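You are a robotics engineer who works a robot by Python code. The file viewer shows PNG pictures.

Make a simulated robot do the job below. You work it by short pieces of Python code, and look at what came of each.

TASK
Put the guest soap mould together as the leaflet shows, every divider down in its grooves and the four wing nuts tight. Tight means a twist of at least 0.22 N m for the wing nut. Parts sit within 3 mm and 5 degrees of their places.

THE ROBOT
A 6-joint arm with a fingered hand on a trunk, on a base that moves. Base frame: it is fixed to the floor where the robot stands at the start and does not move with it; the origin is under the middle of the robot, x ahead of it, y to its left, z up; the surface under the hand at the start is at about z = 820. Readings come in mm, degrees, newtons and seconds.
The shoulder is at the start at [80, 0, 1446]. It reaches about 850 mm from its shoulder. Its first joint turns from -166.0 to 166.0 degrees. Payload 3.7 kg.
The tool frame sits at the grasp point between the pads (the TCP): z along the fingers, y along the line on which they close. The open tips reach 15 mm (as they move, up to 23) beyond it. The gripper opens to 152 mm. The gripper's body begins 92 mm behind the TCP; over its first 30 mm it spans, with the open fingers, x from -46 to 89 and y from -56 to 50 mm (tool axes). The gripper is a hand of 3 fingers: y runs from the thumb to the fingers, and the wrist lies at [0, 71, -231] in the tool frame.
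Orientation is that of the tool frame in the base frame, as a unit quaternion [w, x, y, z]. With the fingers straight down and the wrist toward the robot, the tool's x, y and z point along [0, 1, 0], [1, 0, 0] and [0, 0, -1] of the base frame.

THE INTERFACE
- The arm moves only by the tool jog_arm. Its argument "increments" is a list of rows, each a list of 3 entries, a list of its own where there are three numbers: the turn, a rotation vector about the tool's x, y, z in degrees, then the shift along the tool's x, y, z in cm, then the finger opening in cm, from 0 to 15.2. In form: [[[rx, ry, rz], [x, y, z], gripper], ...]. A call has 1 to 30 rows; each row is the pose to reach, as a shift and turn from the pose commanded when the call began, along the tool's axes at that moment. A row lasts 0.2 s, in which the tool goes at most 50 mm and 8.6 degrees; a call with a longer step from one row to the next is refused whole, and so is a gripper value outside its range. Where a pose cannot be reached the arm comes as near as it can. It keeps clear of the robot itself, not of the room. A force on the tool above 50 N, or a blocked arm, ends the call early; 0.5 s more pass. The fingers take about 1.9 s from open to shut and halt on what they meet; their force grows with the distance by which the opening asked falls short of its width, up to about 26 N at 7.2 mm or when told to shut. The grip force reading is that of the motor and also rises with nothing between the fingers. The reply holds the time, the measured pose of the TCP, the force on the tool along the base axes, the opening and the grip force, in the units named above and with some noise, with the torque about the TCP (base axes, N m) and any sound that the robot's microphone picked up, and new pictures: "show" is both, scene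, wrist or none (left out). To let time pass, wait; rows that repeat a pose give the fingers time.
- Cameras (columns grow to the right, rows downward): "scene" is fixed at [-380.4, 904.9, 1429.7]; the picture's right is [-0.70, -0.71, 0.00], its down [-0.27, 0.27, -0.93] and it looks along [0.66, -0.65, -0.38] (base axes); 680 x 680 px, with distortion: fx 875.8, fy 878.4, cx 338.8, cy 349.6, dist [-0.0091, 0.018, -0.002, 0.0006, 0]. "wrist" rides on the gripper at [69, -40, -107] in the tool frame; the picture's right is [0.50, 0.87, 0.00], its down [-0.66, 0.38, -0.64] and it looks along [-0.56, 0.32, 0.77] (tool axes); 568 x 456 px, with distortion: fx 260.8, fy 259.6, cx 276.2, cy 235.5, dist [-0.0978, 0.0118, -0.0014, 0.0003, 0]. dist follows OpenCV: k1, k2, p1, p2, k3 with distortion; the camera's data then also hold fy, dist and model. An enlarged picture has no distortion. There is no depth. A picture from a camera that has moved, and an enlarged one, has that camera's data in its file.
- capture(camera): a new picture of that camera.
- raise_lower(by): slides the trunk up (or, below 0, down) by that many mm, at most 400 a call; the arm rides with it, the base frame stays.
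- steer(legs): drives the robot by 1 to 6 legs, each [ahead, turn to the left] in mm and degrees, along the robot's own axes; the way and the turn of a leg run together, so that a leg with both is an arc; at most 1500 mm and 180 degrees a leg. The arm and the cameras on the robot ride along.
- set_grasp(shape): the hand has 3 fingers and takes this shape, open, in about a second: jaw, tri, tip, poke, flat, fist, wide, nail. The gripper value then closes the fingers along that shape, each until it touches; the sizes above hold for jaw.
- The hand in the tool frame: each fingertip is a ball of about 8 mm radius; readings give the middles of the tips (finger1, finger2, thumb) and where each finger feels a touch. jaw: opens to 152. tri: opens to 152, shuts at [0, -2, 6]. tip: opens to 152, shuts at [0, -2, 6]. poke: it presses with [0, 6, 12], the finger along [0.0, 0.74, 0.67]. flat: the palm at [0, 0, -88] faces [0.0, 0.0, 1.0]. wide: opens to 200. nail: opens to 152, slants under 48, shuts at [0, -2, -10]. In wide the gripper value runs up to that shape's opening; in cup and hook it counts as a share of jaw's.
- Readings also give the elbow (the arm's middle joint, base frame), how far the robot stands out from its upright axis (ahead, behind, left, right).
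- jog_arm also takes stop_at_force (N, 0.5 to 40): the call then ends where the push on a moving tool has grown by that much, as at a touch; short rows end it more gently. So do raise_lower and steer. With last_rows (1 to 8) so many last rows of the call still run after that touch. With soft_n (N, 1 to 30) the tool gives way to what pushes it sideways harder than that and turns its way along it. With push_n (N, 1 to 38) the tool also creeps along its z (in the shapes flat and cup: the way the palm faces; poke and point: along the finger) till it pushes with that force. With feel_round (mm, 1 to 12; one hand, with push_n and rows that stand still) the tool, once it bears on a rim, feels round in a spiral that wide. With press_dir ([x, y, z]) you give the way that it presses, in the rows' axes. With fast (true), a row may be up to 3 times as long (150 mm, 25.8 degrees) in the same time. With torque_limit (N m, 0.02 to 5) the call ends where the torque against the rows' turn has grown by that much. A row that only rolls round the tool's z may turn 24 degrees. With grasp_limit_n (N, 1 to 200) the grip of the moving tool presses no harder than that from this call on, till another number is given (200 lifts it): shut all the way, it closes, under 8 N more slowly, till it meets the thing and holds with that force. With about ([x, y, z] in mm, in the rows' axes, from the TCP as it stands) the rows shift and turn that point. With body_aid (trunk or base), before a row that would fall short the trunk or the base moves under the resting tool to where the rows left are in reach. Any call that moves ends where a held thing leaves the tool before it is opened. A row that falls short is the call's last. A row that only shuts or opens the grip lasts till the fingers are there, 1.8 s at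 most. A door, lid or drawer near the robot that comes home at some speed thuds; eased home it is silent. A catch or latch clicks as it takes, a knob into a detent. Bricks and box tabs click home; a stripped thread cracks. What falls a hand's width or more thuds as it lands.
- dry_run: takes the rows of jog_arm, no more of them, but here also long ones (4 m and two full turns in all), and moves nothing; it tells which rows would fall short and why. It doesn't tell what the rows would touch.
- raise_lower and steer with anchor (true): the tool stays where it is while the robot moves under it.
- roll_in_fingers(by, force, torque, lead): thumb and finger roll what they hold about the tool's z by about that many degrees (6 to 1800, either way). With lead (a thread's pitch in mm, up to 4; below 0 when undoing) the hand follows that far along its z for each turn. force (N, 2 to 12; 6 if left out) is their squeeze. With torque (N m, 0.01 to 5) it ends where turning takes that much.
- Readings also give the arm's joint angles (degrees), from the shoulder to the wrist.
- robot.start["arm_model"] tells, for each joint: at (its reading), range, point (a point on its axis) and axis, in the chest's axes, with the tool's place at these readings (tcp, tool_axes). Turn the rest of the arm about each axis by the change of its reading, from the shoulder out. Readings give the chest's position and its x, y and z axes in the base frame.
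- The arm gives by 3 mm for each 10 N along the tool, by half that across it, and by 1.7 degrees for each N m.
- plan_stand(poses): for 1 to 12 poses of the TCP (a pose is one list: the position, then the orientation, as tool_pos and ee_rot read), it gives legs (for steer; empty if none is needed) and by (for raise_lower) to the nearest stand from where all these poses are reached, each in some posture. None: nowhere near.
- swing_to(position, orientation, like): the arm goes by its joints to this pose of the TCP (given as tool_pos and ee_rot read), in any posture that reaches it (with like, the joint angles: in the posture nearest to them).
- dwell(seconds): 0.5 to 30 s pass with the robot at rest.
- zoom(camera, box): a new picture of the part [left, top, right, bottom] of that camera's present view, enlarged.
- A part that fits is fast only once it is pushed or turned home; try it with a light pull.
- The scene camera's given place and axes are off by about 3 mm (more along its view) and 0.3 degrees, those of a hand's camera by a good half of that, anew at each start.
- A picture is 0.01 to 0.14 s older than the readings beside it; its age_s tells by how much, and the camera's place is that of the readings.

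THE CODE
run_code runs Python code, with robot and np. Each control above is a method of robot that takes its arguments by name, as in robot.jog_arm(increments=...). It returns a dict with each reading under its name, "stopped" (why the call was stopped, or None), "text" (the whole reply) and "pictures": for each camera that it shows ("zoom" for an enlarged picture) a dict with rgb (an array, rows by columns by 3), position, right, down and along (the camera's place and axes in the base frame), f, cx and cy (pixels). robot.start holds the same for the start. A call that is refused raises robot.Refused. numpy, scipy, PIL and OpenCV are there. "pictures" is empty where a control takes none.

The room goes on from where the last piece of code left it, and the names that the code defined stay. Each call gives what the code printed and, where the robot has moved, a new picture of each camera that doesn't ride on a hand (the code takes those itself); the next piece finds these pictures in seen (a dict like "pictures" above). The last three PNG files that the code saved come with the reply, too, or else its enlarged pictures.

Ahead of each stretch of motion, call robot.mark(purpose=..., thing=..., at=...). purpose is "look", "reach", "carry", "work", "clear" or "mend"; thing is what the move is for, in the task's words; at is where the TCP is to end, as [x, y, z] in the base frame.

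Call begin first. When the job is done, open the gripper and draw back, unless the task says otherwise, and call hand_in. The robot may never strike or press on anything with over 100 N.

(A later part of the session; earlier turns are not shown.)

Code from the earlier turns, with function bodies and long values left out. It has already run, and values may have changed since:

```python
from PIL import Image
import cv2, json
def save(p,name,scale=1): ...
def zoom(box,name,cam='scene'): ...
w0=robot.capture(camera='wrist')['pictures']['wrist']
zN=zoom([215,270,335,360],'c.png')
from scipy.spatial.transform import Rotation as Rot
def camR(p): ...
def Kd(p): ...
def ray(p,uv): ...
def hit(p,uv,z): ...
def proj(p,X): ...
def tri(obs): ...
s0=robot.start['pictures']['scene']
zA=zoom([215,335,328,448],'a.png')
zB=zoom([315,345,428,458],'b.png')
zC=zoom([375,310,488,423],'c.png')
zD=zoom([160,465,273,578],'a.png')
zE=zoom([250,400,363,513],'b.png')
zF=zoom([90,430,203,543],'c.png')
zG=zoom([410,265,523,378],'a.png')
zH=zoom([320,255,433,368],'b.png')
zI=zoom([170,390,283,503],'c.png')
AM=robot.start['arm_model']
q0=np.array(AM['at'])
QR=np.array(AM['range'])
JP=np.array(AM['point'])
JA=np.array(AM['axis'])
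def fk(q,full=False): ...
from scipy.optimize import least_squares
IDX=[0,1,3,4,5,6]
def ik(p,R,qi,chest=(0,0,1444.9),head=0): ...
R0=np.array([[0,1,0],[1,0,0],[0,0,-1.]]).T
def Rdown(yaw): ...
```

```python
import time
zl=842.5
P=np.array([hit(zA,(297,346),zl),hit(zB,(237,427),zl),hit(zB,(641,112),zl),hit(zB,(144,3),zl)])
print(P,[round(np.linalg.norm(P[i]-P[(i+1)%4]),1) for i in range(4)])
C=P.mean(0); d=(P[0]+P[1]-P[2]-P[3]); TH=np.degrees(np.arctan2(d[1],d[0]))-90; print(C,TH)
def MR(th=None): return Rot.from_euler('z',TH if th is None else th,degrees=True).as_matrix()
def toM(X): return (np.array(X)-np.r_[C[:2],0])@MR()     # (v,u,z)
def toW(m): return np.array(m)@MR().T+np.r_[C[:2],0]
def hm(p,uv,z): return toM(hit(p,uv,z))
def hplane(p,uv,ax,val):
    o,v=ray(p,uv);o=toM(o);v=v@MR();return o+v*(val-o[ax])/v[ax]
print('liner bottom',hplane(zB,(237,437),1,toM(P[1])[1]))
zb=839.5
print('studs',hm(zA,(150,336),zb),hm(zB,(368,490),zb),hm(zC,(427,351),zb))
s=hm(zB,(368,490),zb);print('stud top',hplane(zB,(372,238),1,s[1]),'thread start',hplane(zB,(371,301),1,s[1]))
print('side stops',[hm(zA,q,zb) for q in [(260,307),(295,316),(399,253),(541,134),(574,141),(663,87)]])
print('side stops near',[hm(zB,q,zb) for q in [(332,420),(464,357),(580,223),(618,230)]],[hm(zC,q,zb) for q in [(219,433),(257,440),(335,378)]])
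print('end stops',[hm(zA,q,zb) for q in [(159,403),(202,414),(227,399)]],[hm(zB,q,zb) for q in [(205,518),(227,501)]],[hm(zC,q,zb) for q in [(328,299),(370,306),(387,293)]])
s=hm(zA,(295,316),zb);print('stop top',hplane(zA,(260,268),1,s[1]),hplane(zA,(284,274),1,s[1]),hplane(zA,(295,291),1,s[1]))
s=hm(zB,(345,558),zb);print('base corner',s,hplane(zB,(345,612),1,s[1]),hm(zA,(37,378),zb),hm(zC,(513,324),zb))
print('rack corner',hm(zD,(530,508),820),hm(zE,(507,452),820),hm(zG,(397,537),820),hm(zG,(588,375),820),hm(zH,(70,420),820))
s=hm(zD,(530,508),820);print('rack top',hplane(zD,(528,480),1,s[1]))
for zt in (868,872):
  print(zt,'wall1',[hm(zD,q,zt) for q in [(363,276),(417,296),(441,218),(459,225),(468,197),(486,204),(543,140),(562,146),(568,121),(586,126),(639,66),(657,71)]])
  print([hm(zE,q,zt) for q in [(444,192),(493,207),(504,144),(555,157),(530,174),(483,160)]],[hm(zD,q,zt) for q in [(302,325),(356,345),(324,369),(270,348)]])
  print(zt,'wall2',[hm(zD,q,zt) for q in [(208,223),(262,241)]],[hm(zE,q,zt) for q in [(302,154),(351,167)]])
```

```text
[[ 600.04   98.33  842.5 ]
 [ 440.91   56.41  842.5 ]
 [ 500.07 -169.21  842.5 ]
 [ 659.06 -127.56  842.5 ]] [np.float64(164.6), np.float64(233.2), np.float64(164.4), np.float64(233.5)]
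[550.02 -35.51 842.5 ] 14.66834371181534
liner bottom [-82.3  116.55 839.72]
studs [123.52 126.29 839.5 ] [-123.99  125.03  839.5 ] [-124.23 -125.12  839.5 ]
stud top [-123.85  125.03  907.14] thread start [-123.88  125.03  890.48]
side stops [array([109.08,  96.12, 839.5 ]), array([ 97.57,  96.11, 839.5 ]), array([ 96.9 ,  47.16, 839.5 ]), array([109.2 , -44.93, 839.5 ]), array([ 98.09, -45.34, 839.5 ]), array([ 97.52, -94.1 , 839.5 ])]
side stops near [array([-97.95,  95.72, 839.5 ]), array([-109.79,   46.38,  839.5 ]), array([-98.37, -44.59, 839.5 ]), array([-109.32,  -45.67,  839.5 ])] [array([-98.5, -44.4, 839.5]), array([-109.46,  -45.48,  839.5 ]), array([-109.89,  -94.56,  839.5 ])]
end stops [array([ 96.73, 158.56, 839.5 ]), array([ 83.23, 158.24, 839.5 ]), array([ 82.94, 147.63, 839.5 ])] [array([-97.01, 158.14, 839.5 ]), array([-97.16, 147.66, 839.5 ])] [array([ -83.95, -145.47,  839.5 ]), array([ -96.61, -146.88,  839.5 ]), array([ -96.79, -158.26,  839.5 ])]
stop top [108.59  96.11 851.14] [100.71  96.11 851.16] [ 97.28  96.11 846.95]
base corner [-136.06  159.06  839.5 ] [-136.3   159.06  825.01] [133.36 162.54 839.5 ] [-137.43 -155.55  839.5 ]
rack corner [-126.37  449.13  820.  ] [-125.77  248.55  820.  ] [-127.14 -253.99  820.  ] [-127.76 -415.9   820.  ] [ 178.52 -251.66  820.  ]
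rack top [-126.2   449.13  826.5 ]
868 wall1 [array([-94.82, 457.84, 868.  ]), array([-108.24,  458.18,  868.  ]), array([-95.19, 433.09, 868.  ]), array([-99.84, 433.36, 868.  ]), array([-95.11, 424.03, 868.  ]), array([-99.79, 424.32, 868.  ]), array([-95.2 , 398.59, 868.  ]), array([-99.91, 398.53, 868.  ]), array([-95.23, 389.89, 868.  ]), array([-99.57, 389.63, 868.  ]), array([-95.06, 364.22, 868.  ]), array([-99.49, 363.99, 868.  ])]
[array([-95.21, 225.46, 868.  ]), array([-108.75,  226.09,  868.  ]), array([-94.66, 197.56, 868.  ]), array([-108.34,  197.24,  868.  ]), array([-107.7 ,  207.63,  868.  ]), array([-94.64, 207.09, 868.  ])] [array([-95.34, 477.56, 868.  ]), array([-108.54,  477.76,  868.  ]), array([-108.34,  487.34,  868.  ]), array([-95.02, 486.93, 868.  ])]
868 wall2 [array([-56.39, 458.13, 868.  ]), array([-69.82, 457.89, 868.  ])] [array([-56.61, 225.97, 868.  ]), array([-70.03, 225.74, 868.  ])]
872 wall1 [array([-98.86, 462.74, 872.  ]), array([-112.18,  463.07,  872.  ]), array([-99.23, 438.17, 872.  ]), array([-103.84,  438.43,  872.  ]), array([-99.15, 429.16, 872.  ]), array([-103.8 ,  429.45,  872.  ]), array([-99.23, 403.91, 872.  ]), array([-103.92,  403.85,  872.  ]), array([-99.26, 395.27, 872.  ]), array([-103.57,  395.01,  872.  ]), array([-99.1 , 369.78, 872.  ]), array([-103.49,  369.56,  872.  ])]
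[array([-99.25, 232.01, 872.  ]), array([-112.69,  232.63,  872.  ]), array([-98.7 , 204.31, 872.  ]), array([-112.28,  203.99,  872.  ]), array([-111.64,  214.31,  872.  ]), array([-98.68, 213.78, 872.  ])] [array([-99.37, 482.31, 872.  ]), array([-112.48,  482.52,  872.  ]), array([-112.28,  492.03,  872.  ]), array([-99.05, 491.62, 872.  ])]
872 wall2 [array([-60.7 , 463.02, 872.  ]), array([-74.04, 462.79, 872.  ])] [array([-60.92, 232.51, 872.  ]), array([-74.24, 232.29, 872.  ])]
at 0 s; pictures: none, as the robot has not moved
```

```python
zr=826.3
b=hm(zD,(338,572),zr);print('wall1 bottom',b,'top',hplane(zD,(324,369),0,b[0]),hplane(zD,(417,296),0,b[0]),'notch',hplane(zD,(369,441),0,b[0]),hplane(zD,(417,404),0,b[0]),hplane(zD,(363,360),0,b[0]),hplane(zD,(331,560),0,b[0]))
print([hplane(zE,q,0,b[0]) for q in [(497,291),(531,265),(559,170),(560,325),(497,218)]])
b=hm(zD,(182,513),zr);print('wall2 bottom',b,'top',hplane(zD,(168,313),0,b[0]))
for bot,top in [((97,444),(78,274)),((230,494),(214,323)),((371,544),(354,372)),((513,598),(498,423))]:
    b=hm(zF,bot,zr);print('green',b,hplane(zF,top,0,b[0]))
zt=871
print('green tops',[hm(zF,q,zt) for q in [(67,269),(78,274),(178,213),(209,194),(290,147),(316,127),(396,82),(420,62)]])
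print('green far ends',[hm(zI,q,zt) for q in [(302,86),(427,121),(555,156)]],hm(zE,(207,133),zt))
b=hm(zG,(320,536),zr);print('red1',b,hplane(zG,(329,393),0,b[0]),[hplane(zG,q,0,b[0]) for q in [(590,187),(341,450),(360,436),(559,274),(575,263)]])
print('red tops',[hm(zG,q,zt) for q in [(286,386),(329,393),(590,187),(554,181),(167,363),(209,370),(482,169),(446,164)]])
print('red grooves',[hm(zG,q,zt) for q in [(360,330),(369,322),(402,297),(411,289),(443,266),(451,258),(482,235),(490,228)]])
print('pink',[(hm(zG,a,zt),hm(zG,b_,zt)) for a,b_ in [((111,333),(332,181))]],[hm(zG,q,zt) for q in [(227,162),(124,145),(23,127)]])
print([hm(zH,q,zt) for q in [(120,291),(222,310),(543,372),(655,394),(466,170),(565,187),(666,205)]])
print('pink bottoms',[hm(zH,q,zr) for q in [(121,410),(222,431),(326,453),(431,474),(541,497)]],hm(zG,(108,458),zr))
print('bars etc')
print('tray',hm(zN,(150,578),820))
for z in (840,845,850):
    print(z,[hm(zN,q,z) for q in [(344,335),(397,346),(394,328),(406,232),(405,217),(453,225)]])
for z in (835,840):
    print(z,'nuts',[hm(zN,q,z) for q in [(133,490),(277,410),(524,235),(591,196)]])
zJ=zoom([222,300,280,358],'a.png'); zK=zoom([280,275,338,333],'b.png'); wz4=zoom([440,170,568,330],'c.png','wrist')
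```

```text
wall1 bottom [-112.53  491.99  826.3 ] top [-112.53  492.32  872.25] [-112.53  463.5   872.35] notch [-112.53  480.44  849.23] [-112.53  465.32  848.86] [-112.53  480.78  867.68] [-112.53  493.81  830.17]
[array([-112.53,  230.7 ,  849.44]), array([-112.53,  215.37,  849.07]), array([-112.53,  202.56,  868.05]), array([-112.53,  201.95,  826.91]), array([-112.53,  230.61,  868.22])]
wall2 bottom [-74.4  492.17 826.3 ] top [-74.4  491.82 871.77]
green [ 83.14 468.21 826.3 ] [ 83.14 467.98 867.7 ]
green [ 45.14 468.34 826.3 ] [ 45.14 467.76 867.25]
green [  6.92 467.63 826.3 ] [  6.92 467.84 867.41]
green [-31.23 467.95 826.3 ] [-31.23 468.08 867.56]
green tops [array([ 82.24, 471.62, 871.  ]), array([ 78.77, 471.96, 871.  ]), array([ 78.87, 442.37, 871.  ]), array([ 78.92, 432.91, 871.  ]), array([ 78.26, 408.46, 871.  ]), array([ 79.58, 398.75, 871.  ]), array([ 78.46, 373.93, 871.  ]), array([ 80.2 , 363.95, 871.  ])]
green far ends [array([ 78.71, 233.12, 871.  ]), array([ 40.76, 233.31, 871.  ]), array([  3.25, 233.13, 871.  ])] [-34.8  233.13 871.  ]
red1 [-112.45 -228.52  826.3 ] [-112.45 -229.1   872.05] [array([-112.45, -448.08,  872.94]), array([-112.45, -241.34,  849.7 ]), array([-112.45, -256.1 ,  849.26]), array([-112.45, -424.07,  849.83]), array([-112.45, -438.96,  849.13])]
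red tops [array([ -98.04, -230.62,  871.  ]), array([-111.41, -231.7 ,  871.  ]), array([-110.53, -453.63,  871.  ]), array([ -98.02, -453.49,  871.  ]), array([ -59.24, -230.47,  871.  ]), array([ -72.64, -231.4 ,  871.  ]), array([ -72.74, -453.2 ,  871.  ]), array([ -60.37, -452.05,  871.  ])]
red grooves [array([ -98.24, -287.01,  871.  ]), array([ -97.85, -295.08,  871.  ]), array([ -97.94, -321.51,  871.  ]), array([ -97.54, -329.86,  871.  ]), array([ -98.06, -355.26,  871.  ]), array([ -97.38, -363.73,  871.  ]), array([ -97.63, -389.81,  871.  ]), array([ -97.31, -397.63,  871.  ])]
pink [(array([ -33.49, -245.72,  871.  ]), array([ -34.45, -416.  ,  871.  ]))] [array([   3.8 , -416.67,  871.  ]), array([  41.37, -415.73,  871.  ]), array([  79.55, -416.12,  871.  ])]
[array([ 155.53, -245.07,  871.  ]), array([ 118.01, -245.66,  871.  ]), array([   3.82, -245.65,  871.  ]), array([ -34.47, -245.35,  871.  ]), array([ 117.2 , -415.85,  871.  ]), array([  79.37, -416.12,  871.  ]), array([  41.22, -415.73,  871.  ])]
pink bottoms [array([ 160.24, -253.76,  826.3 ]), array([ 122.07, -253.56,  826.3 ]), array([  83.43, -253.06,  826.3 ]), array([  45.75, -253.52,  826.3 ]), array([   6.72, -253.21,  826.3 ])] [ -30.42 -254.1   826.3 ]
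bars etc
tray [233.63 -25.96 820.  ]
840 [array([ 277.89, -201.35,  840.  ]), array([ 255.59, -201.38,  840.  ]), array([ 266.84, -216.3 ,  840.  ]), array([ 321.89, -306.47,  840.  ]), array([ 331.98, -320.93,  840.  ]), array([ 311.32, -322.19,  840.  ])]
845 [array([ 269.92, -189.93,  845.  ]), array([ 247.81, -189.96,  845.  ]), array([ 258.97, -204.76,  845.  ]), array([ 313.55, -294.16,  845.  ]), array([ 323.56, -308.5 ,  845.  ]), array([ 303.07, -309.74,  845.  ])]
850 [array([ 261.96, -178.52,  850.  ]), array([ 240.03, -178.54,  850.  ]), array([ 251.09, -193.21,  850.  ]), array([ 305.21, -281.85,  850.  ]), array([ 315.13, -296.07,  850.  ]), array([ 294.82, -297.3 ,  850.  ])]
835 nuts [array([260.86, -54.65, 835.  ]), array([ 262.99, -139.08,  835.  ]), array([ 290.25, -338.29,  835.  ]), array([ 293.16, -390.67,  835.  ])]
840 nuts [array([253.1 , -44.56, 840.  ]), array([ 255.21, -128.28,  840.  ]), array([ 282.25, -325.81,  840.  ]), array([ 285.13, -377.76,  840.  ])]
at 0 s; pictures: a.png, b.png, c.png
```

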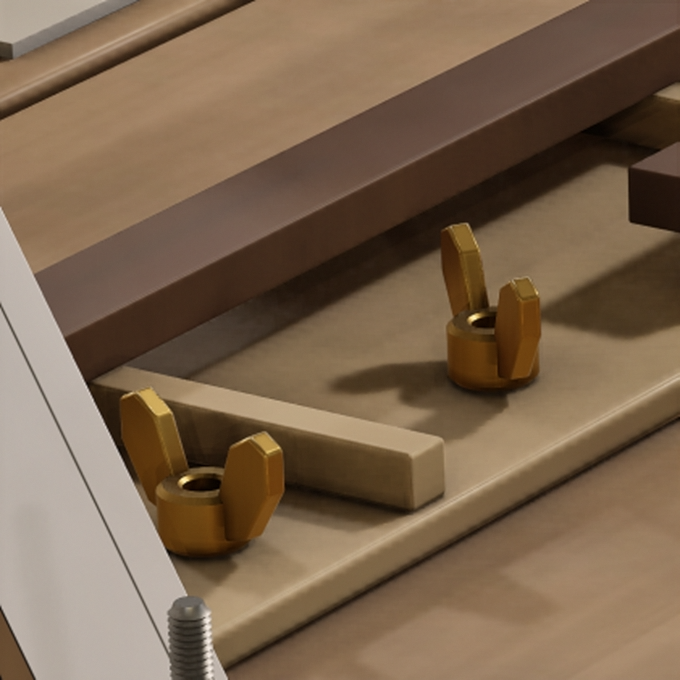

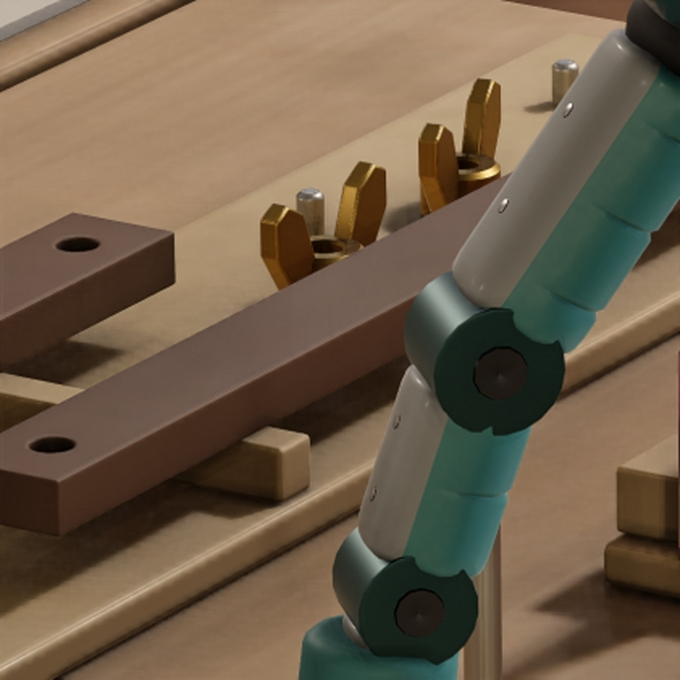

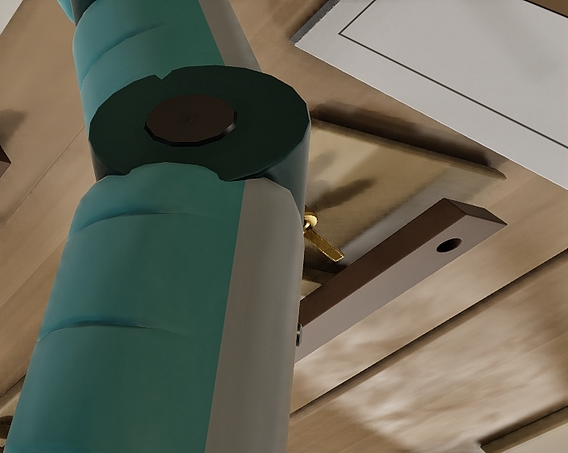

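```python
print('table corners',hm(s0,(228,597),820),hm(s0,(541,316),820))
print('leaflet bottom',hm(s0,(55,470),822),hm(s0,(245,369),822))
print('robot in M',toM([0,0,0]))
def quat(R):
    x,y,z,w=Rot.from_matrix(R).as_quat(); return [float(w),float(x),float(y),float(z)]
def pose(m,yawM): return [float(a) for a in toW(m)]+quat(Rdown(yawM+TH))
tests={'wall1':[pose([-106,348,865],0),pose([-90,0,880],0)],
'wall1b':[pose([-106,348,865],180),pose([-90,0,880],180)],
'wall2':[pose([-68,348,865],0),pose([90,0,880],180)],
'green':[pose([85,348,865],180),pose([51,0,880],180)],
'green0':[pose([85,348,865],0),pose([51,0,880],0)],
'red':[pose([-106,-340,865],180),pose([0,124,880],90),pose([0,-124,880],-90)],
'red0':[pose([-106,-340,865],0),pose([0,124,880],90),pose([0,-124,880],-90)],
'pink':[pose([160,-340,865],180),pose([0,85,880],90)],
'bar':[pose([313,-170,840],180),pose([0,124,900],90)],
'nut':[pose([290,-390,840],180),pose([124,124,900],180)]}
for k,v in tests.items():
    try:
        r=robot.plan_stand(poses=v); print(k,r['text'] if isinstance(r,dict) else r)
    except Exception as e: print(k,e)
zoom([400,400,680,680],'a.png'); zoom([0,0,150,120],'b.png','wrist');
```

```text
table corners [-159.48  531.99  820.  ] [-163.12 -512.44  820.  ]
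leaflet bottom [211.19 435.79 822.  ] [193.36  18.11 822.  ]
robot in M [-523.1   173.63    0.  ]
wall1 legs: None
by: None
wall1b legs: []
by: 0.0
wall2 legs: None
by: None
green legs: [[0.0, 45.0], [106.1, 0.0], [0.0, -45.0]]
by: -100.0
green0 legs: None
by: None
red legs: [[0.0, -56.3], [270.4, 0.0], [0.0, 56.3]]
by: 0.0
red0 legs: None
by: None
pink legs: None
by: None
bar legs: None
by: None
nut legs: None
by: None
at 0 s; pictures: scene, a.png, b.png
```

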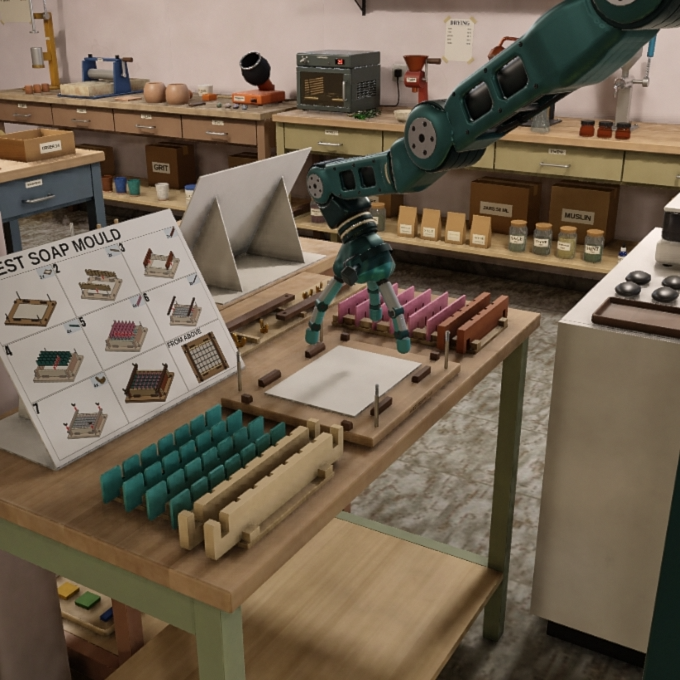

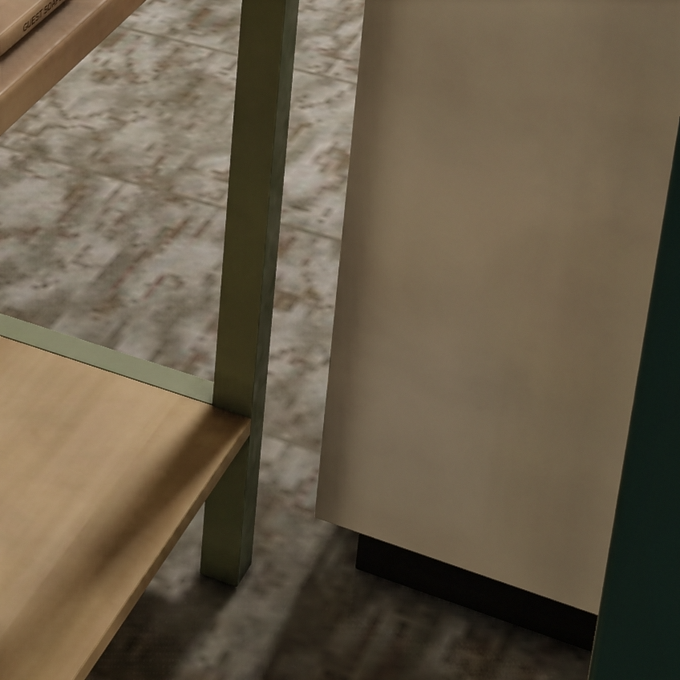

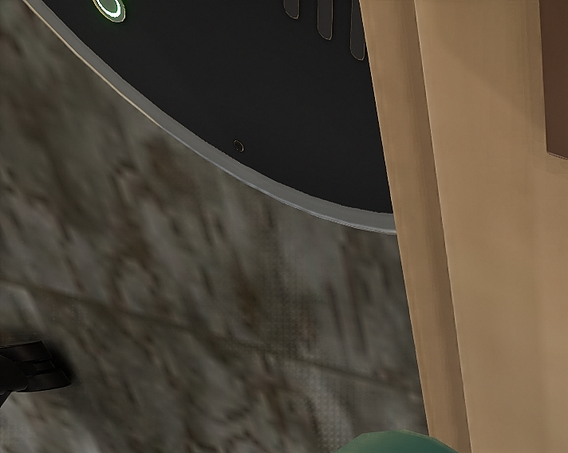

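```python
f=hm(s0,(547,633),0);print('plinth',f,toW(f), hm(s0,(646,667),0))
for z in (850,880,900,920): print('stove top',z,hm(s0,(558,322),z),hm(s0,(680,349),z),hm(s0,(655,228),z))
for z in (40,60,80,100): print('stove bottom',z,hm(s0,(531,614),z),hm(s0,(646,652),z))
l=hm(s0,(498,642),0);print('leg',l,'shelf',hplane(s0,(503,573),0,l[0]),hplane(s0,(502,581),0,l[0]))
for z in (150,200,250,300,350):
    pts=np.array([hit(w0,np.array(q)/2,z) for q in [(14,0),(50,52),(100,82),(150,100),(200,107)]])
    print(z,pts[:,:2].round(0).tolist(),np.linalg.norm(pts[:,:2],axis=1))
print([hit(w0,np.array(q)/2,0) for q in [(62,350),(0,210)]])
print('leaflet top',[hplane(s0,(172,210),1,u) for u in (18,)])
```

```text
plinth [-231.36 -575.45    0.  ] [ 471.92 -650.79    0.  ] [-463.99 -578.17    0.  ]
stove top 850 [-226.41 -414.86  850.  ] [-453.78 -389.75  850.  ] [ -227.66 -1248.17   850.  ]
stove top 880 [-248.95 -334.11  880.  ] [-464.55 -310.31  880.  ] [ -250.14 -1124.3    880.  ]
stove top 900 [-263.98 -280.28  900.  ] [-471.73 -257.34  900.  ] [ -265.12 -1041.72   900.  ]
stove top 920 [-279.01 -226.46  920.  ] [-478.91 -204.38  920.  ] [-280.1  -959.14  920.  ]
stove bottom 40 [-188.3  -573.93   40.  ] [-458.55 -579.28   40.  ]
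stove bottom 60 [-195.12 -549.19   60.  ] [-461.48 -554.46   60.  ]
stove bottom 80 [-201.93 -524.44   80.  ] [-464.41 -529.64   80.  ]
stove bottom 100 [-208.75 -499.7   100.  ] [-467.34 -504.82  100.  ]
leg [-140.77 -485.34    0.  ] shelf [-140.77 -478.24  202.68] [-140.77 -475.95  182.01]
150 [[-213.0, -257.0], [-162.0, -301.0], [-86.0, -309.0], [-10.0, -300.0], [64.0, -276.0]] [333.96 342.18 320.67 300.14 282.96]
200 [[-173.0, -242.0], [-125.0, -283.0], [-53.0, -290.0], [19.0, -282.0], [88.0, -259.0]] [297.02 309.49 295.19 282.64 273.75]
250 [[-132.0, -226.0], [-87.0, -265.0], [-20.0, -272.0], [48.0, -264.0], [113.0, -243.0]] [262.01 279.19 272.63 268.31 267.54]
300 [[-92.0, -211.0], [-50.0, -247.0], [13.0, -253.0], [76.0, -246.0], [138.0, -226.0]] [229.83 252.11 253.77 257.68 264.53]
350 [[-52.0, -195.0], [-12.0, -229.0], [46.0, -235.0], [105.0, -228.0], [162.0, -209.0]] [201.82 229.43 239.48 251.23 264.83]
[array([-254.47, -989.36,    0.  ]), array([-378.09, -696.05,    0.  ])]
leaflet top [array([ 334.27,   18.  , 1086.18])]
at 0 s; pictures: none, as the robot has not moved
```

```python
zb_=zoom([0,0,150,120],'b.png','wrist')
for z in (150,200,220,240,260,300):
    pts=np.array([hit(zb_,q,z) for q in [(20,0),(60,47),(100,85),(200,158),(300,208),(397,234)]])
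    print(z,np.degrees(np.arctan2(pts[:,1],pts[:,0])).round(0),np.linalg.norm(pts[:,:2],axis=1))
# closed-form style IK by wrist centre (config A: j6<0, elbow up)
def ikM(m,R,stand,ch,qi=None):
    # stand=(v,u,headingM); R in M frame
    az=np.degrees(np.arctan2(m[1]-stand[1],m[0]-stand[0]-80))-stand[2]
    best=None
    yaw=np.degrees(np.arctan2(R[1,1],R[0,1]))-stand[2]-az; yaw=(yaw+180)%360-180
    for qi in ([np.array([-az,40,0,70,-np.sign(yaw)*40*np.sin(np.radians(abs(yaw))),-70,-yaw*0.85])] if qi is None else [qi]):
        q,e=ik(m,R,qi,(stand[0],stand[1],ch),stand[2])
    return q,e
def table(stand,ch,items):
    for name,m,yaw in items:
        q,e=ikM(np.array(m,float),Rdown(yaw),stand,ch)
        print(f'{name:8s}',m,yaw,q[IDX].round(0),'ERR %.0f'%e if e>0.5 else '')
items=[('w1',[-106,348,866],180),('w1',[-106,348,866],0),('w1p',[-90,0,880],180),('w1p',[-90,0,880],0),('w2',[-68,348,866],0),('w2',[-68,348,866],180),('w2p',[90,0,880],180),('w2p',[90,0,880],0),
('g',[85,348,865],180),('g',[-29,348,865],180),('gp',[51,0,880],180),('gp',[-51,0,880],180),('gp',[-51,0,940],180),
('r1',[-106,-340,866],0),('r1p',[0,124,880],-90),('r2',[-68,-340,866],180),('r2p',[0,-124,880],-90),('p',[160,-340,865],180),('pp',[0,85,880],-90),('pp',[0,-85,880],-90)]
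for ch in (1445,1380):
    print(ch);table((-425,-60,0),ch,items)
```

```text
150 [-130. -125. -120. -108.  -93.  -76.] [340.85 340.14 335.7  318.18 298.67 281.67]
200 [-126. -121. -116. -102.  -87.  -70.] [303.22 304.58 302.48 291.9  280.76 272.96]
220 [-125. -119. -114. -100.  -85.  -68.] [288.64 290.9  289.81 282.15 274.46 270.3 ]
240 [-122. -117. -111.  -98.  -82.  -65.] [274.41 277.61 277.56 272.92 268.71 268.12]
260 [-120. -114. -109.  -95.  -79.  -63.] [260.57 264.75 265.79 264.26 263.54 266.45]
300 [-115. -109. -103.  -89.  -74.  -58.] [234.36 240.65 243.98 248.86 255.09 264.65]
1445
w1       [-106, 348, 866] 180 [ -68.   27.   58.  -39.  -72. -104.] 
w1       [-106, 348, 866] 0 [-53.  50.  14.  31. -89.  45.] ERR 10
w1p      [-90, 0, 880] 180 [ -18.  -18.  116.  -13.  -60. -159.] 
w1p      [-90, 0, 880] 0 [ -12.    3.   82.    9. -115.   15.] ERR 85
w2       [-68, 348, 866] 0 [-50.  51.  14.  29. -90.  43.] ERR 26
w2       [-68, 348, 866] 180 [ -63.   30.   51.  -39.  -67. -106.] 
w2p      [90, 0, 880] 180 [  -9.   12.   84.   -7.  -56. -169.] 
w2p      [90, 0, 880] 0 [  -7.   51.   14.    4. -104.    6.] ERR 2
g        [85, 348, 865] 180 [ -48.   51.   14.  -45.  -41. -103.] ERR 34
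g        [-29, 348, 865] 180 [ -59.   36.   41.  -39.  -60. -106.] 
gp       [51, 0, 880] 180 [ -10.    5.   93.   -8.  -59. -168.] 
gp       [-51, 0, 880] 180 [ -15.  -11.  110.  -11.  -61. -163.] 
gp       [-51, 0, 940] 180 [ -15.  -10.  122.  -10.  -74. -166.] 
r1       [-106, -340, 866] 0 [  42.   22.   65.  -29. -115.  -48.] ERR 6
r1p      [0, 124, 880] -90 [-18.  11.  85.  38. -83. 108.] 
r2       [-68, -340, 866] 180 [ 54.   8.  86.  33. -71. 122.] 
r2p      [0, -124, 880] -90 [  21.   12.   84.   39. -108.   77.] 
p        [160, -340, 865] 180 [ 33.  50.  14.  39. -33. 120.] ERR 15
pp       [0, 85, 880] -90 [-12.   9.  88.  39. -88. 104.] 
pp       [0, -85, 880] -90 [  16.   10.   87.   40. -105.   82.] 
1380
w1       [-106, 348, 866] 180 [ -68.   25.   75.  -37.  -84. -114.] 
w1       [-106, 348, 866] 0 [ -53.   42.   44.   33. -110.   58.] 
w1p      [-90, 0, 880] 180 [ -18.  -16.  129.  -12.  -74. -163.] 
w1p      [-90, 0, 880] 0 [ -15.   -7.  101.   10. -115.   19.] ERR 136
w2       [-68, 348, 866] 0 [ -50.   54.   19.   30. -100.   48.] 
w2       [-68, 348, 866] 180 [ -63.   28.   69.  -36.  -79. -116.] 
w2p      [90, 0, 880] 180 [  -9.   13.   97.   -6.  -70. -171.] 
w2p      [90, 0, 880] 0 [  -7.   54.   19.    5. -115.    7.] ERR 24
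g        [85, 348, 865] 180 [ -49.   56.   14.  -40.  -48. -110.] ERR 6
g        [-29, 348, 865] 180 [ -59.   32.   62.  -35.  -74. -117.] 
gp       [51, 0, 880] 180 [ -10.    7.  105.   -7.  -73. -170.] 
gp       [-51, 0, 880] 180 [ -15.  -10.  123.  -10.  -75. -166.] 
gp       [-51, 0, 940] 180 [ -15.   -5.  133.  -10.  -89. -168.] 
r1       [-106, -340, 866] 0 [  44.   24.   68.  -31. -115.  -54.] ERR 58
r1p      [0, 124, 880] -90 [-18.  12.  98.  38. -94. 117.] 
r2       [-68, -340, 866] 180 [ 54.   9.  99.  31. -83. 130.] 
r2p      [0, -124, 880] -90 [  20.   12.   96.   42. -115.   87.] ERR 14
p        [160, -340, 865] 180 [ 33.  43.  41.  26. -52. 137.] 
pp       [0, 85, 880] -90 [-12.  10. 100.  39. -98. 112.] 
pp       [0, -85, 880] -90 [  15.   11.   99.   43. -115.   92.]
at 0 s; pictures: b.png
```

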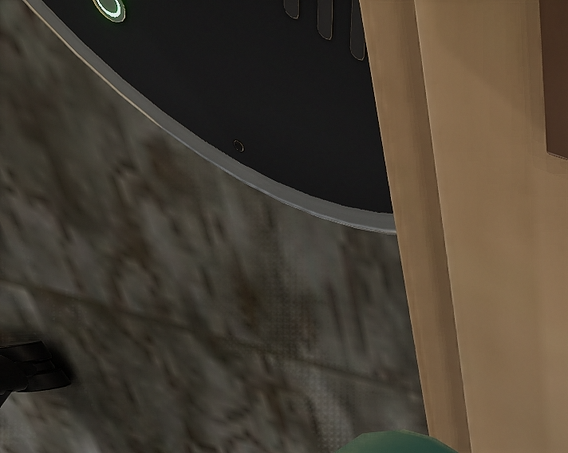

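```python
WT=np.array([0,70.7,-230.5])
L1=np.linalg.norm(JP[3]-JP[1]);L2=np.linalg.norm(JP[5]-JP[3])
def dn(v): return np.degrees(np.arctan2(-v[2],np.hypot(v[0],v[1])))
o1=(90-q0[1])-dn(JP[3]-JP[1]); o2=dn(JP[5]-JP[3])-(90-q0[1]-q0[3])
A7=np.array(AM['tool_axes'])@JA[6]
def aik(p,R,stand,ch):
    """p,R in any level frame; stand=(x,y,heading) in the same frame. returns j1,j2,j4,j5,j6,j7 or None"""
    Rz=Rot.from_euler('z',stand[2],degrees=True).as_matrix()
    pc=Rz.T@(np.array(p,float)-np.array([stand[0],stand[1],ch]));Rc=Rz.T@R
    w=pc+Rc@WT-np.array([80,0,0]);D=np.linalg.norm(w)
    if D>=L1+L2 or D<abs(L1-L2): return None
    az=np.degrees(np.arctan2(w[1],w[0]));a=dn(w)
    b1=np.degrees(np.arccos((L1**2+D*D-L2**2)/(2*L1*D)));b2=np.degrees(np.arccos((L2**2+D*D-L1**2)/(2*L2*D)))
    a1=a+b1+o1;a2=a-b2-o2
    j1=-az;j2=90-a1;j4=a1-a2
    F=Rot.from_euler('ZY',[az,a2],degrees=True).as_matrix()   # x along forearm
    e=F.T@(Rc@A7); j6=-np.degrees(np.arccos(np.clip(e[0],-1,1)))
    j5=np.degrees(np.arctan2(e[1],-e[2]))
    ax6=F@np.array([0,-np.cos(np.radians(j5)),-np.sin(np.radians(j5))])
    ref=-Rc[:,0]; a7=Rc@A7
    j7=np.degrees(np.arctan2(np.dot(np.cross(ax6,ref),a7),np.dot(ax6,ref)))
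    return np.array([j1,j2,j4,j5,j6,j7])
print(aik([535,-53.3,922],R0,(0,0,0),1444.9),q0[IDX]); print(aik([-106,348,866],Rdown(180),(-425,-60,0),1445))
def margin(q):
    if q is None: return -99
    return min(q[4]+115,172-abs(q[5]),q[2]-20,147-q[2],164-abs(q[3]),q[1]+66,-q[4]-10)
def chs(poses,stand,mm=3):
    ok=[c for c in range(1000,1480,10) if min(margin(aik(m,Rdown(y),stand,c)) for m,y in poses)>mm]
    return (min(ok),max(ok)) if ok else None
jobs={'w1':((-106,348),(-90,0),[0]),'w2':((-68,348),(90,0),[180,-180]),'r1+':((-106,-340),(0,124),[-90,270]),'r1-':((-106,-340),(0,-124),[90,-270]),'r2+':((-68,-340),(0,124),[-90,270]),'r2-':((-68,-340),(0,-124),[90,-270]),
'g1':((-29,348),(-51,0),[0]),'g4':((85,348),(51,0),[0]),'p1':((-30,-340),(0,85),[90,-90]),'p6':((160,-340),(0,-85),[90,-90])}
for stand in [(-523,174,-14.7),(-440,60,0),(-430,-20,0)]:
    print('STAND',stand)
    for k,(a,b,turns) in jobs.items():
        out=[]
        for y in range(-240,241,60):
            psi=y-np.degrees(np.arctan2(a[1]-stand[1],a[0]-stand[0]-80))
            if abs(psi)>180: continue
            for t in turns:
                psi2=y+t-np.degrees(np.arctan2(b[1]-stand[1],b[0]-stand[0]-80))
                if abs(psi2)>180: continue
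                c=chs([([*a,862],y),([*a,915],y),([*b,875],y+t),([*b,935],y+t)],stand)
                if c: out.append(f'{y}->{y+t}:{c}')
        print(' ',k,out)
```

```text
[   5.79   49.92   25.59   -4.11 -115.3    -6.2 ] [   5.79   50.02   25.34   -4.1  -115.17   -6.19]
[ -67.58   26.53   58.24  -38.74  -71.7  -104.16]
STAND (-523, 174, -14.7)
  w1 ['-120->-120:(1400, 1470)', '120->120:(1400, 1470)']
  w2 ['-60->120:(1390, 1430)']
  r1+ []
  r1- []
  r2+ []
  r2- []
  g1 ['-120->-120:(1370, 1470)', '120->120:(1340, 1470)']
  g4 ['-120->-120:(1270, 1410)', '120->120:(1180, 1320)']
  p1 []
  p6 []
STAND (-440, 60, 0)
  w1 ['-120->-120:(1410, 1470)', '120->120:(1470, 1470)']
  w2 ['-120->60:(1450, 1460)', '-60->120:(1340, 1470)']
  r1+ ['-180->90:(1470, 1470)']
  r1- []
  r2+ ['-180->90:(1470, 1470)']
  r2- []
  g1 ['-120->-120:(1390, 1470)', '120->120:(1410, 1470)']
  g4 ['-120->-120:(1330, 1470)', '120->120:(1290, 1360)']
  p1 ['-180->-90:(1430, 1460)', '60->150:(1290, 1430)']
  p6 []
STAND (-430, -20, 0)
  w1 ['120->120:(1450, 1460)']
  w2 ['-60->120:(1300, 1470)']
  r1+ ['-120->150:(1470, 1470)']
  r1- ['60->150:(1320, 1470)']
  r2+ ['-120->150:(1440, 1470)']
  r2- ['60->150:(1320, 1470)', '120->-150:(1340, 1470)']
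  g1 ['-120->-120:(1350, 1470)', '120->120:(1390, 1400)']
  g4 ['-120->-120:(1310, 1420)']
  p1 ['-180->-90:(1380, 1470)', '60->150:(1310, 1470)']
  p6 []
at 0 s; pictures: none, as the robot has not moved
```

```python
rs=[robot.capture(camera='wrist') for _ in range(8)]
print(rs[0].keys()); print(rs[0]['text'])
ps=np.array([r['pictures']['wrist']['position'] for r in rs]); al=np.array([r['pictures']['wrist']['along'] for r in rs])
print(ps.mean(0),ps.std(0),np.degrees(al.std(0)))
z=robot.zoom(camera='wrist',box=[0,0,142,114]);print(z.keys(),{k:v for k,v in z['pictures']['zoom'].items() if k!='rgb'},z['pictures']['zoom']['rgb'].shape)
t=time.time()
z=robot.zoom(camera='wrist',box=[142,0,284,114]);print({k:v for k,v in z['pictures']['zoom'].items() if k!='rgb'},time.time()-t)
z=robot.zoom(camera='wrist',box=[284,114,426,228]);print({k:v for k,v in z['pictures']['zoom'].items() if k!='rgb'},time.time()-t)
```

```text
dict_keys(['stopped', 'text', 'taken', 'pictures'])
taken
[ 496.4   15.7 1028.8] [0. 0. 0.] [0. 0. 0.]
dict_keys(['stopped', 'text', '2.83 times; it has an f, cx and cy of its own', 'pictures']) {'position': array([ 496.4,   15.7, 1028.8]), 'right': array([ 0.87,  0.5 , -0.  ]), 'down': array([ 0.38, -0.66,  0.64]), 'along': array([ 0.32, -0.56, -0.77]), 'f': 738.7, 'cx': 962.3, 'cy': 815.6, 'age_s': 0.025} (453, 568, 3)
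{'position': array([ 496.4,   15.7, 1028.8]), 'right': array([ 0.87,  0.5 , -0.  ]), 'down': array([ 0.38, -0.66,  0.64]), 'along': array([ 0.32, -0.56, -0.77]), 'f': 841.1, 'cx': 513.4, 'cy': 854.6, 'age_s': 0.025} 0.6081931591033936
{'position': array([ 496.4,   15.7, 1028.8]), 'right': array([ 0.87,  0.5 , -0.  ]), 'down': array([ 0.38, -0.66,  0.64]), 'along': array([ 0.32, -0.56, -0.77]), 'f': 975.6, 'cx': -26.6, 'cy': 481.4, 'age_s': 0.025} 1.1426262855529785
at 0 s; pictures: 051_zoom.png, 052_zoom.png, 053_zoom.png
```

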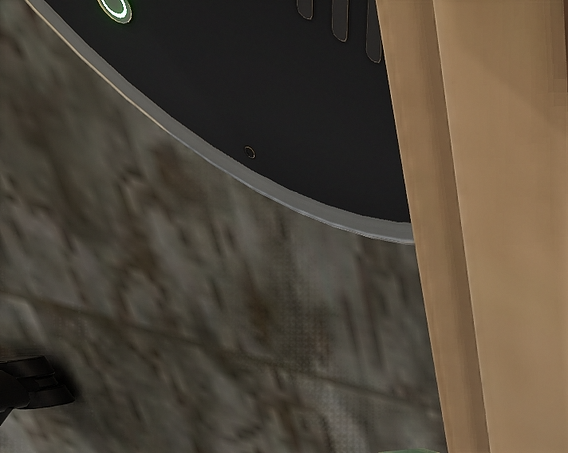

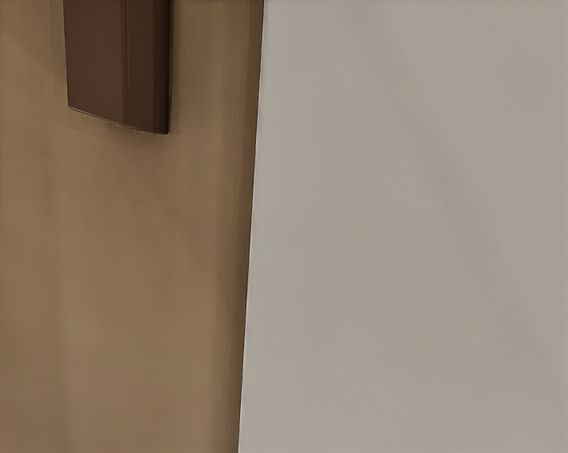

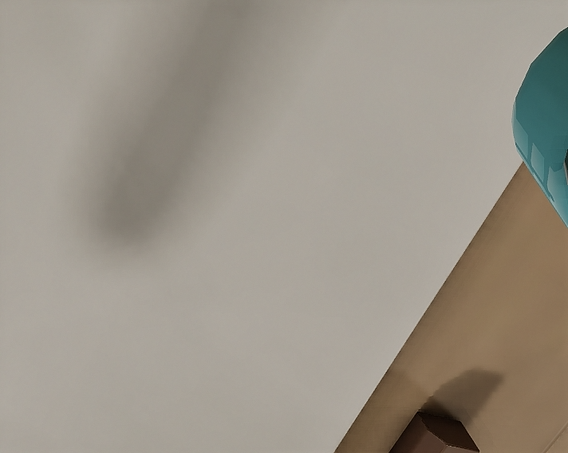

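```python
def mosaic(nx=4,ny=3,box=(0,0,568,400),F=800.,cam='wrist'):
    base=robot.capture(camera=cam)['pictures'][cam]
    W,H=2200,1700;cx,cy=1080.,900.
    K,d=Kd(base)
    # fill from the plain picture
    mx,my=cv2.initUndistortRectifyMap(K,d,None,np.array([[F,0,cx],[0,F,cy],[0,0,1.]]),(W,H),cv2.CV_32FC1)
    out=cv2.remap(np.asarray(base['rgb']).astype(np.uint8),mx,my,cv2.INTER_CUBIC).astype(np.float32)*0.02; wt=np.full((H,W),0.02,np.float32)
    xs=np.linspace(box[0],box[2],nx+1);ys=np.linspace(box[1],box[3],ny+1)
    for i in range(nx):
        for j in range(ny):
            b=[int(max(0,xs[i]-6)),int(max(0,ys[j]-6)),int(min(568,xs[i+1]+6)),int(min(456,ys[j+1]+6))]
            z=robot.zoom(camera=cam,box=b)['pictures']['zoom'];s=F/z['f']
            A=np.array([[s,0,cx-s*z['cx']],[0,s,cy-s*z['cy']]]);im=np.asarray(z['rgb']).astype(np.float32)
            h,w=im.shape[:2];yy,xx=np.mgrid[:h,:w];m=np.clip(np.minimum(np.minimum(xx,w-1-xx),np.minimum(yy,h-1-yy))-1,0,25).astype(np.float32)
            m=cv2.warpAffine(m,A,(W,H));out+=cv2.warpAffine(im,A,(W,H),flags=cv2.INTER_LINEAR)*m[...,None];wt+=m
    p={k:base[k] for k in ('position','right','down','along')};p.update(f=F,cx=cx,cy=cy,rgb=np.clip(out/wt[...,None],0,255).astype(np.uint8));p['plain']=base
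    return p
def crop(p,box,name=None,scale=1.,grid=0):
    x0,y0,x1,y1=box;im=p['rgb'][y0:y1,x0:x1]
    if scale!=1: im=cv2.resize(im,None,fx=scale,fy=scale,interpolation=cv2.INTER_CUBIC if scale>1 else cv2.INTER_AREA)
    if name: Image.fromarray(im).save(name)
    return im
t=time.time();m0=mosaic(4,3);print(time.time()-t)
m0['tcp']=robot.start['tool_pos'];m0['q']=robot.start['ee_rot']
print(robot.start['ee_rot'],robot.start['tool_pos'],type(robot.start['ee_rot']))
crop(m0,(0,0,2200,1700),'a.png',0.5);
```

```text
23.93645977973938
[0.0, 0.707, 0.707, 0.0] [535.6, -53.7, 921.9] <class 'list'>
at 0 s; pictures: a.png
```

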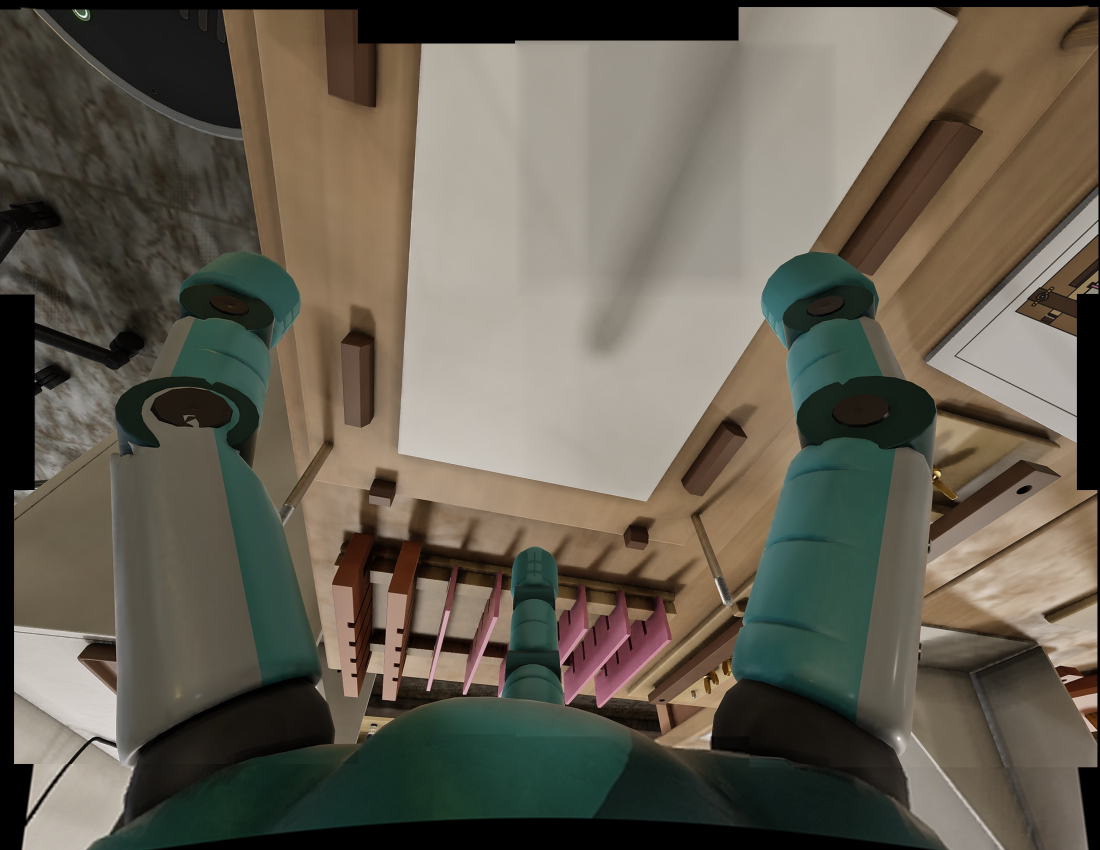

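```python
def sheet(p,centres,name,half=60,scale=3,cols=4,marks=None):
    """crops round given pixel centres, with tick labels in picture pixels"""
    tiles=[]
    for k,c in enumerate(centres):
        x0=int(round(c[0]))-half;y0=int(round(c[1]))-half
        A=np.array([[scale,0,-scale*x0+(scale-1)/2],[0,scale,-scale*y0+(scale-1)/2]],float)
        t=cv2.warpAffine(np.asarray(p['rgb']).astype(np.uint8),A,(2*half*scale,2*half*scale),flags=cv2.INTER_CUBIC)
        if marks is not None:
            for m in marks:
                q=A@np.r_[m,1]
                if 0<=q[0]<t.shape[1] and 0<=q[1]<t.shape[0]: cv2.circle(t,(int(q[0]*16),int(q[1]*16)),24,(255,0,0),-1,cv2.LINE_AA,4)
        cv2.putText(t,f'{k}:{x0},{y0}',(3,13),0,0.45,(255,255,0),1,cv2.LINE_AA);t[-1]=0;t[:,-1]=0
        tiles.append(t)
    while len(tiles)%cols: tiles.append(np.zeros_like(tiles[0]))
    Image.fromarray(np.vstack([np.hstack(tiles[i:i+cols]) for i in range(0,len(tiles),cols)])).save(name)
def prism(sec,ax,a,b):
    """polygon section in the two other axes, swept along ax from a to b -> faces"""
    def P(s,t):
        x=list(s);x.insert(ax,t);return np.array(x,float)
    n=len(sec);A=[P(s,a) for s in sec];B=[P(s,b) for s in sec]
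    return [A,B]+[[A[i],A[(i+1)%n],B[(i+1)%n],B[i]] for i in range(n)]
def box(v0,v1,u0,u1,z0,z1): return prism([(v0,u0),(v1,u0),(v1,u1),(v0,u1)],2,z0,z1)
def base_model(g):
    S=[box(-g['lv'],g['lv'],-g['lu'],g['lu'],0,g['lz'])]
    for sv in (1,-1):
        for su in (1,-1):
            a,b,h,c,cz=g['s0'],g['s1'],g['sh'],g['sc'],g['scz']
            S.append(prism([(sv*a,0),(sv*b,0),(sv*b,h),(sv*(a+c),h),(sv*a,h-cz)],1,su*g['su0'],su*g['su1']))
            a,b=g['e0'],g['e1']
            S.append(prism([(su*a,0),(su*b,0),(su*b,h),(su*(a+c),h),(su*a,h-cz)],0,sv*g['ev0'],sv*g['ev1']))
            S.append(prism([(sv*g['tv']+g['tr']*np.cos(t),su*g['tu']+g['tr']*np.sin(t)) for t in np.arange(16)*np.pi/8],2,0,g['th']))
    return S
G=dict(lv=82.3,lu=116.6,lz=3,s0=97.6,s1=109.4,sh=11.7,sc=3.3,scz=4.2,su0=45.5,su1=95.2,e0=147,e1=158.3,ev0=83.4,ev1=96.8,tv=124,tu=125.3,tr=3,th=51)
def edges(S,campos):
    """visible edges of convex solids: (a,b,is_silhouette)"""
    E=[]
    for si,F in enumerate(S):
        cen=np.mean([np.mean(f,0) for f in F],0);D={}
        for f in F:
            f=np.array(f);n=np.cross(f[1]-f[0],f[2]-f[1]);n/=np.linalg.norm(n)+1e-12
            if n@(f.mean(0)-cen)<0:n=-n
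            vis=n@(campos-f[0])>0
            for i in range(len(f)):
                a,b=f[i],f[(i+1)%len(f)];k=tuple(sorted([tuple(a.round(4)),tuple(b.round(4))]))
                D.setdefault(k,[a,b,[],[]]);D[k][2].append(vis);D[k][3].append(n)
        for a,b,v,ns in D.values():
            if any(v) and (not all(v) or ns[0]@ns[1]<0.88): E.append((a,b,not all(v),si))
    return E
def overlay(p,S,T,col=(0,255,0),im=None,sc=1):
    R,t=T;im=np.array(p['rgb'],np.uint8) if im is None else im
    for a,b,s,_ in edges(S,R.T@(np.array(p['position'])-t)):
        X=np.array([a,b])@R.T+t
        if (((X-p['position'])@camR(p))[:,2]<15).any(): continue
        q=(proj(p,X)+.5)*sc-.5
        if np.abs(q).max()<2e4: cv2.line(im,tuple(int(x) for x in q[0]*16),tuple(int(x) for x in q[1]*16),col,1,cv2.LINE_AA,4)
    return im
TB=(MR(),np.r_[C[:2],839.5])
im=overlay(m0,base_model(G),TB);Image.fromarray(im[0:1400,560:2200]).resize((1230,1050),Image.LANCZOS).save('a.png')
```

```text
at 0 s; pictures: a.png
```

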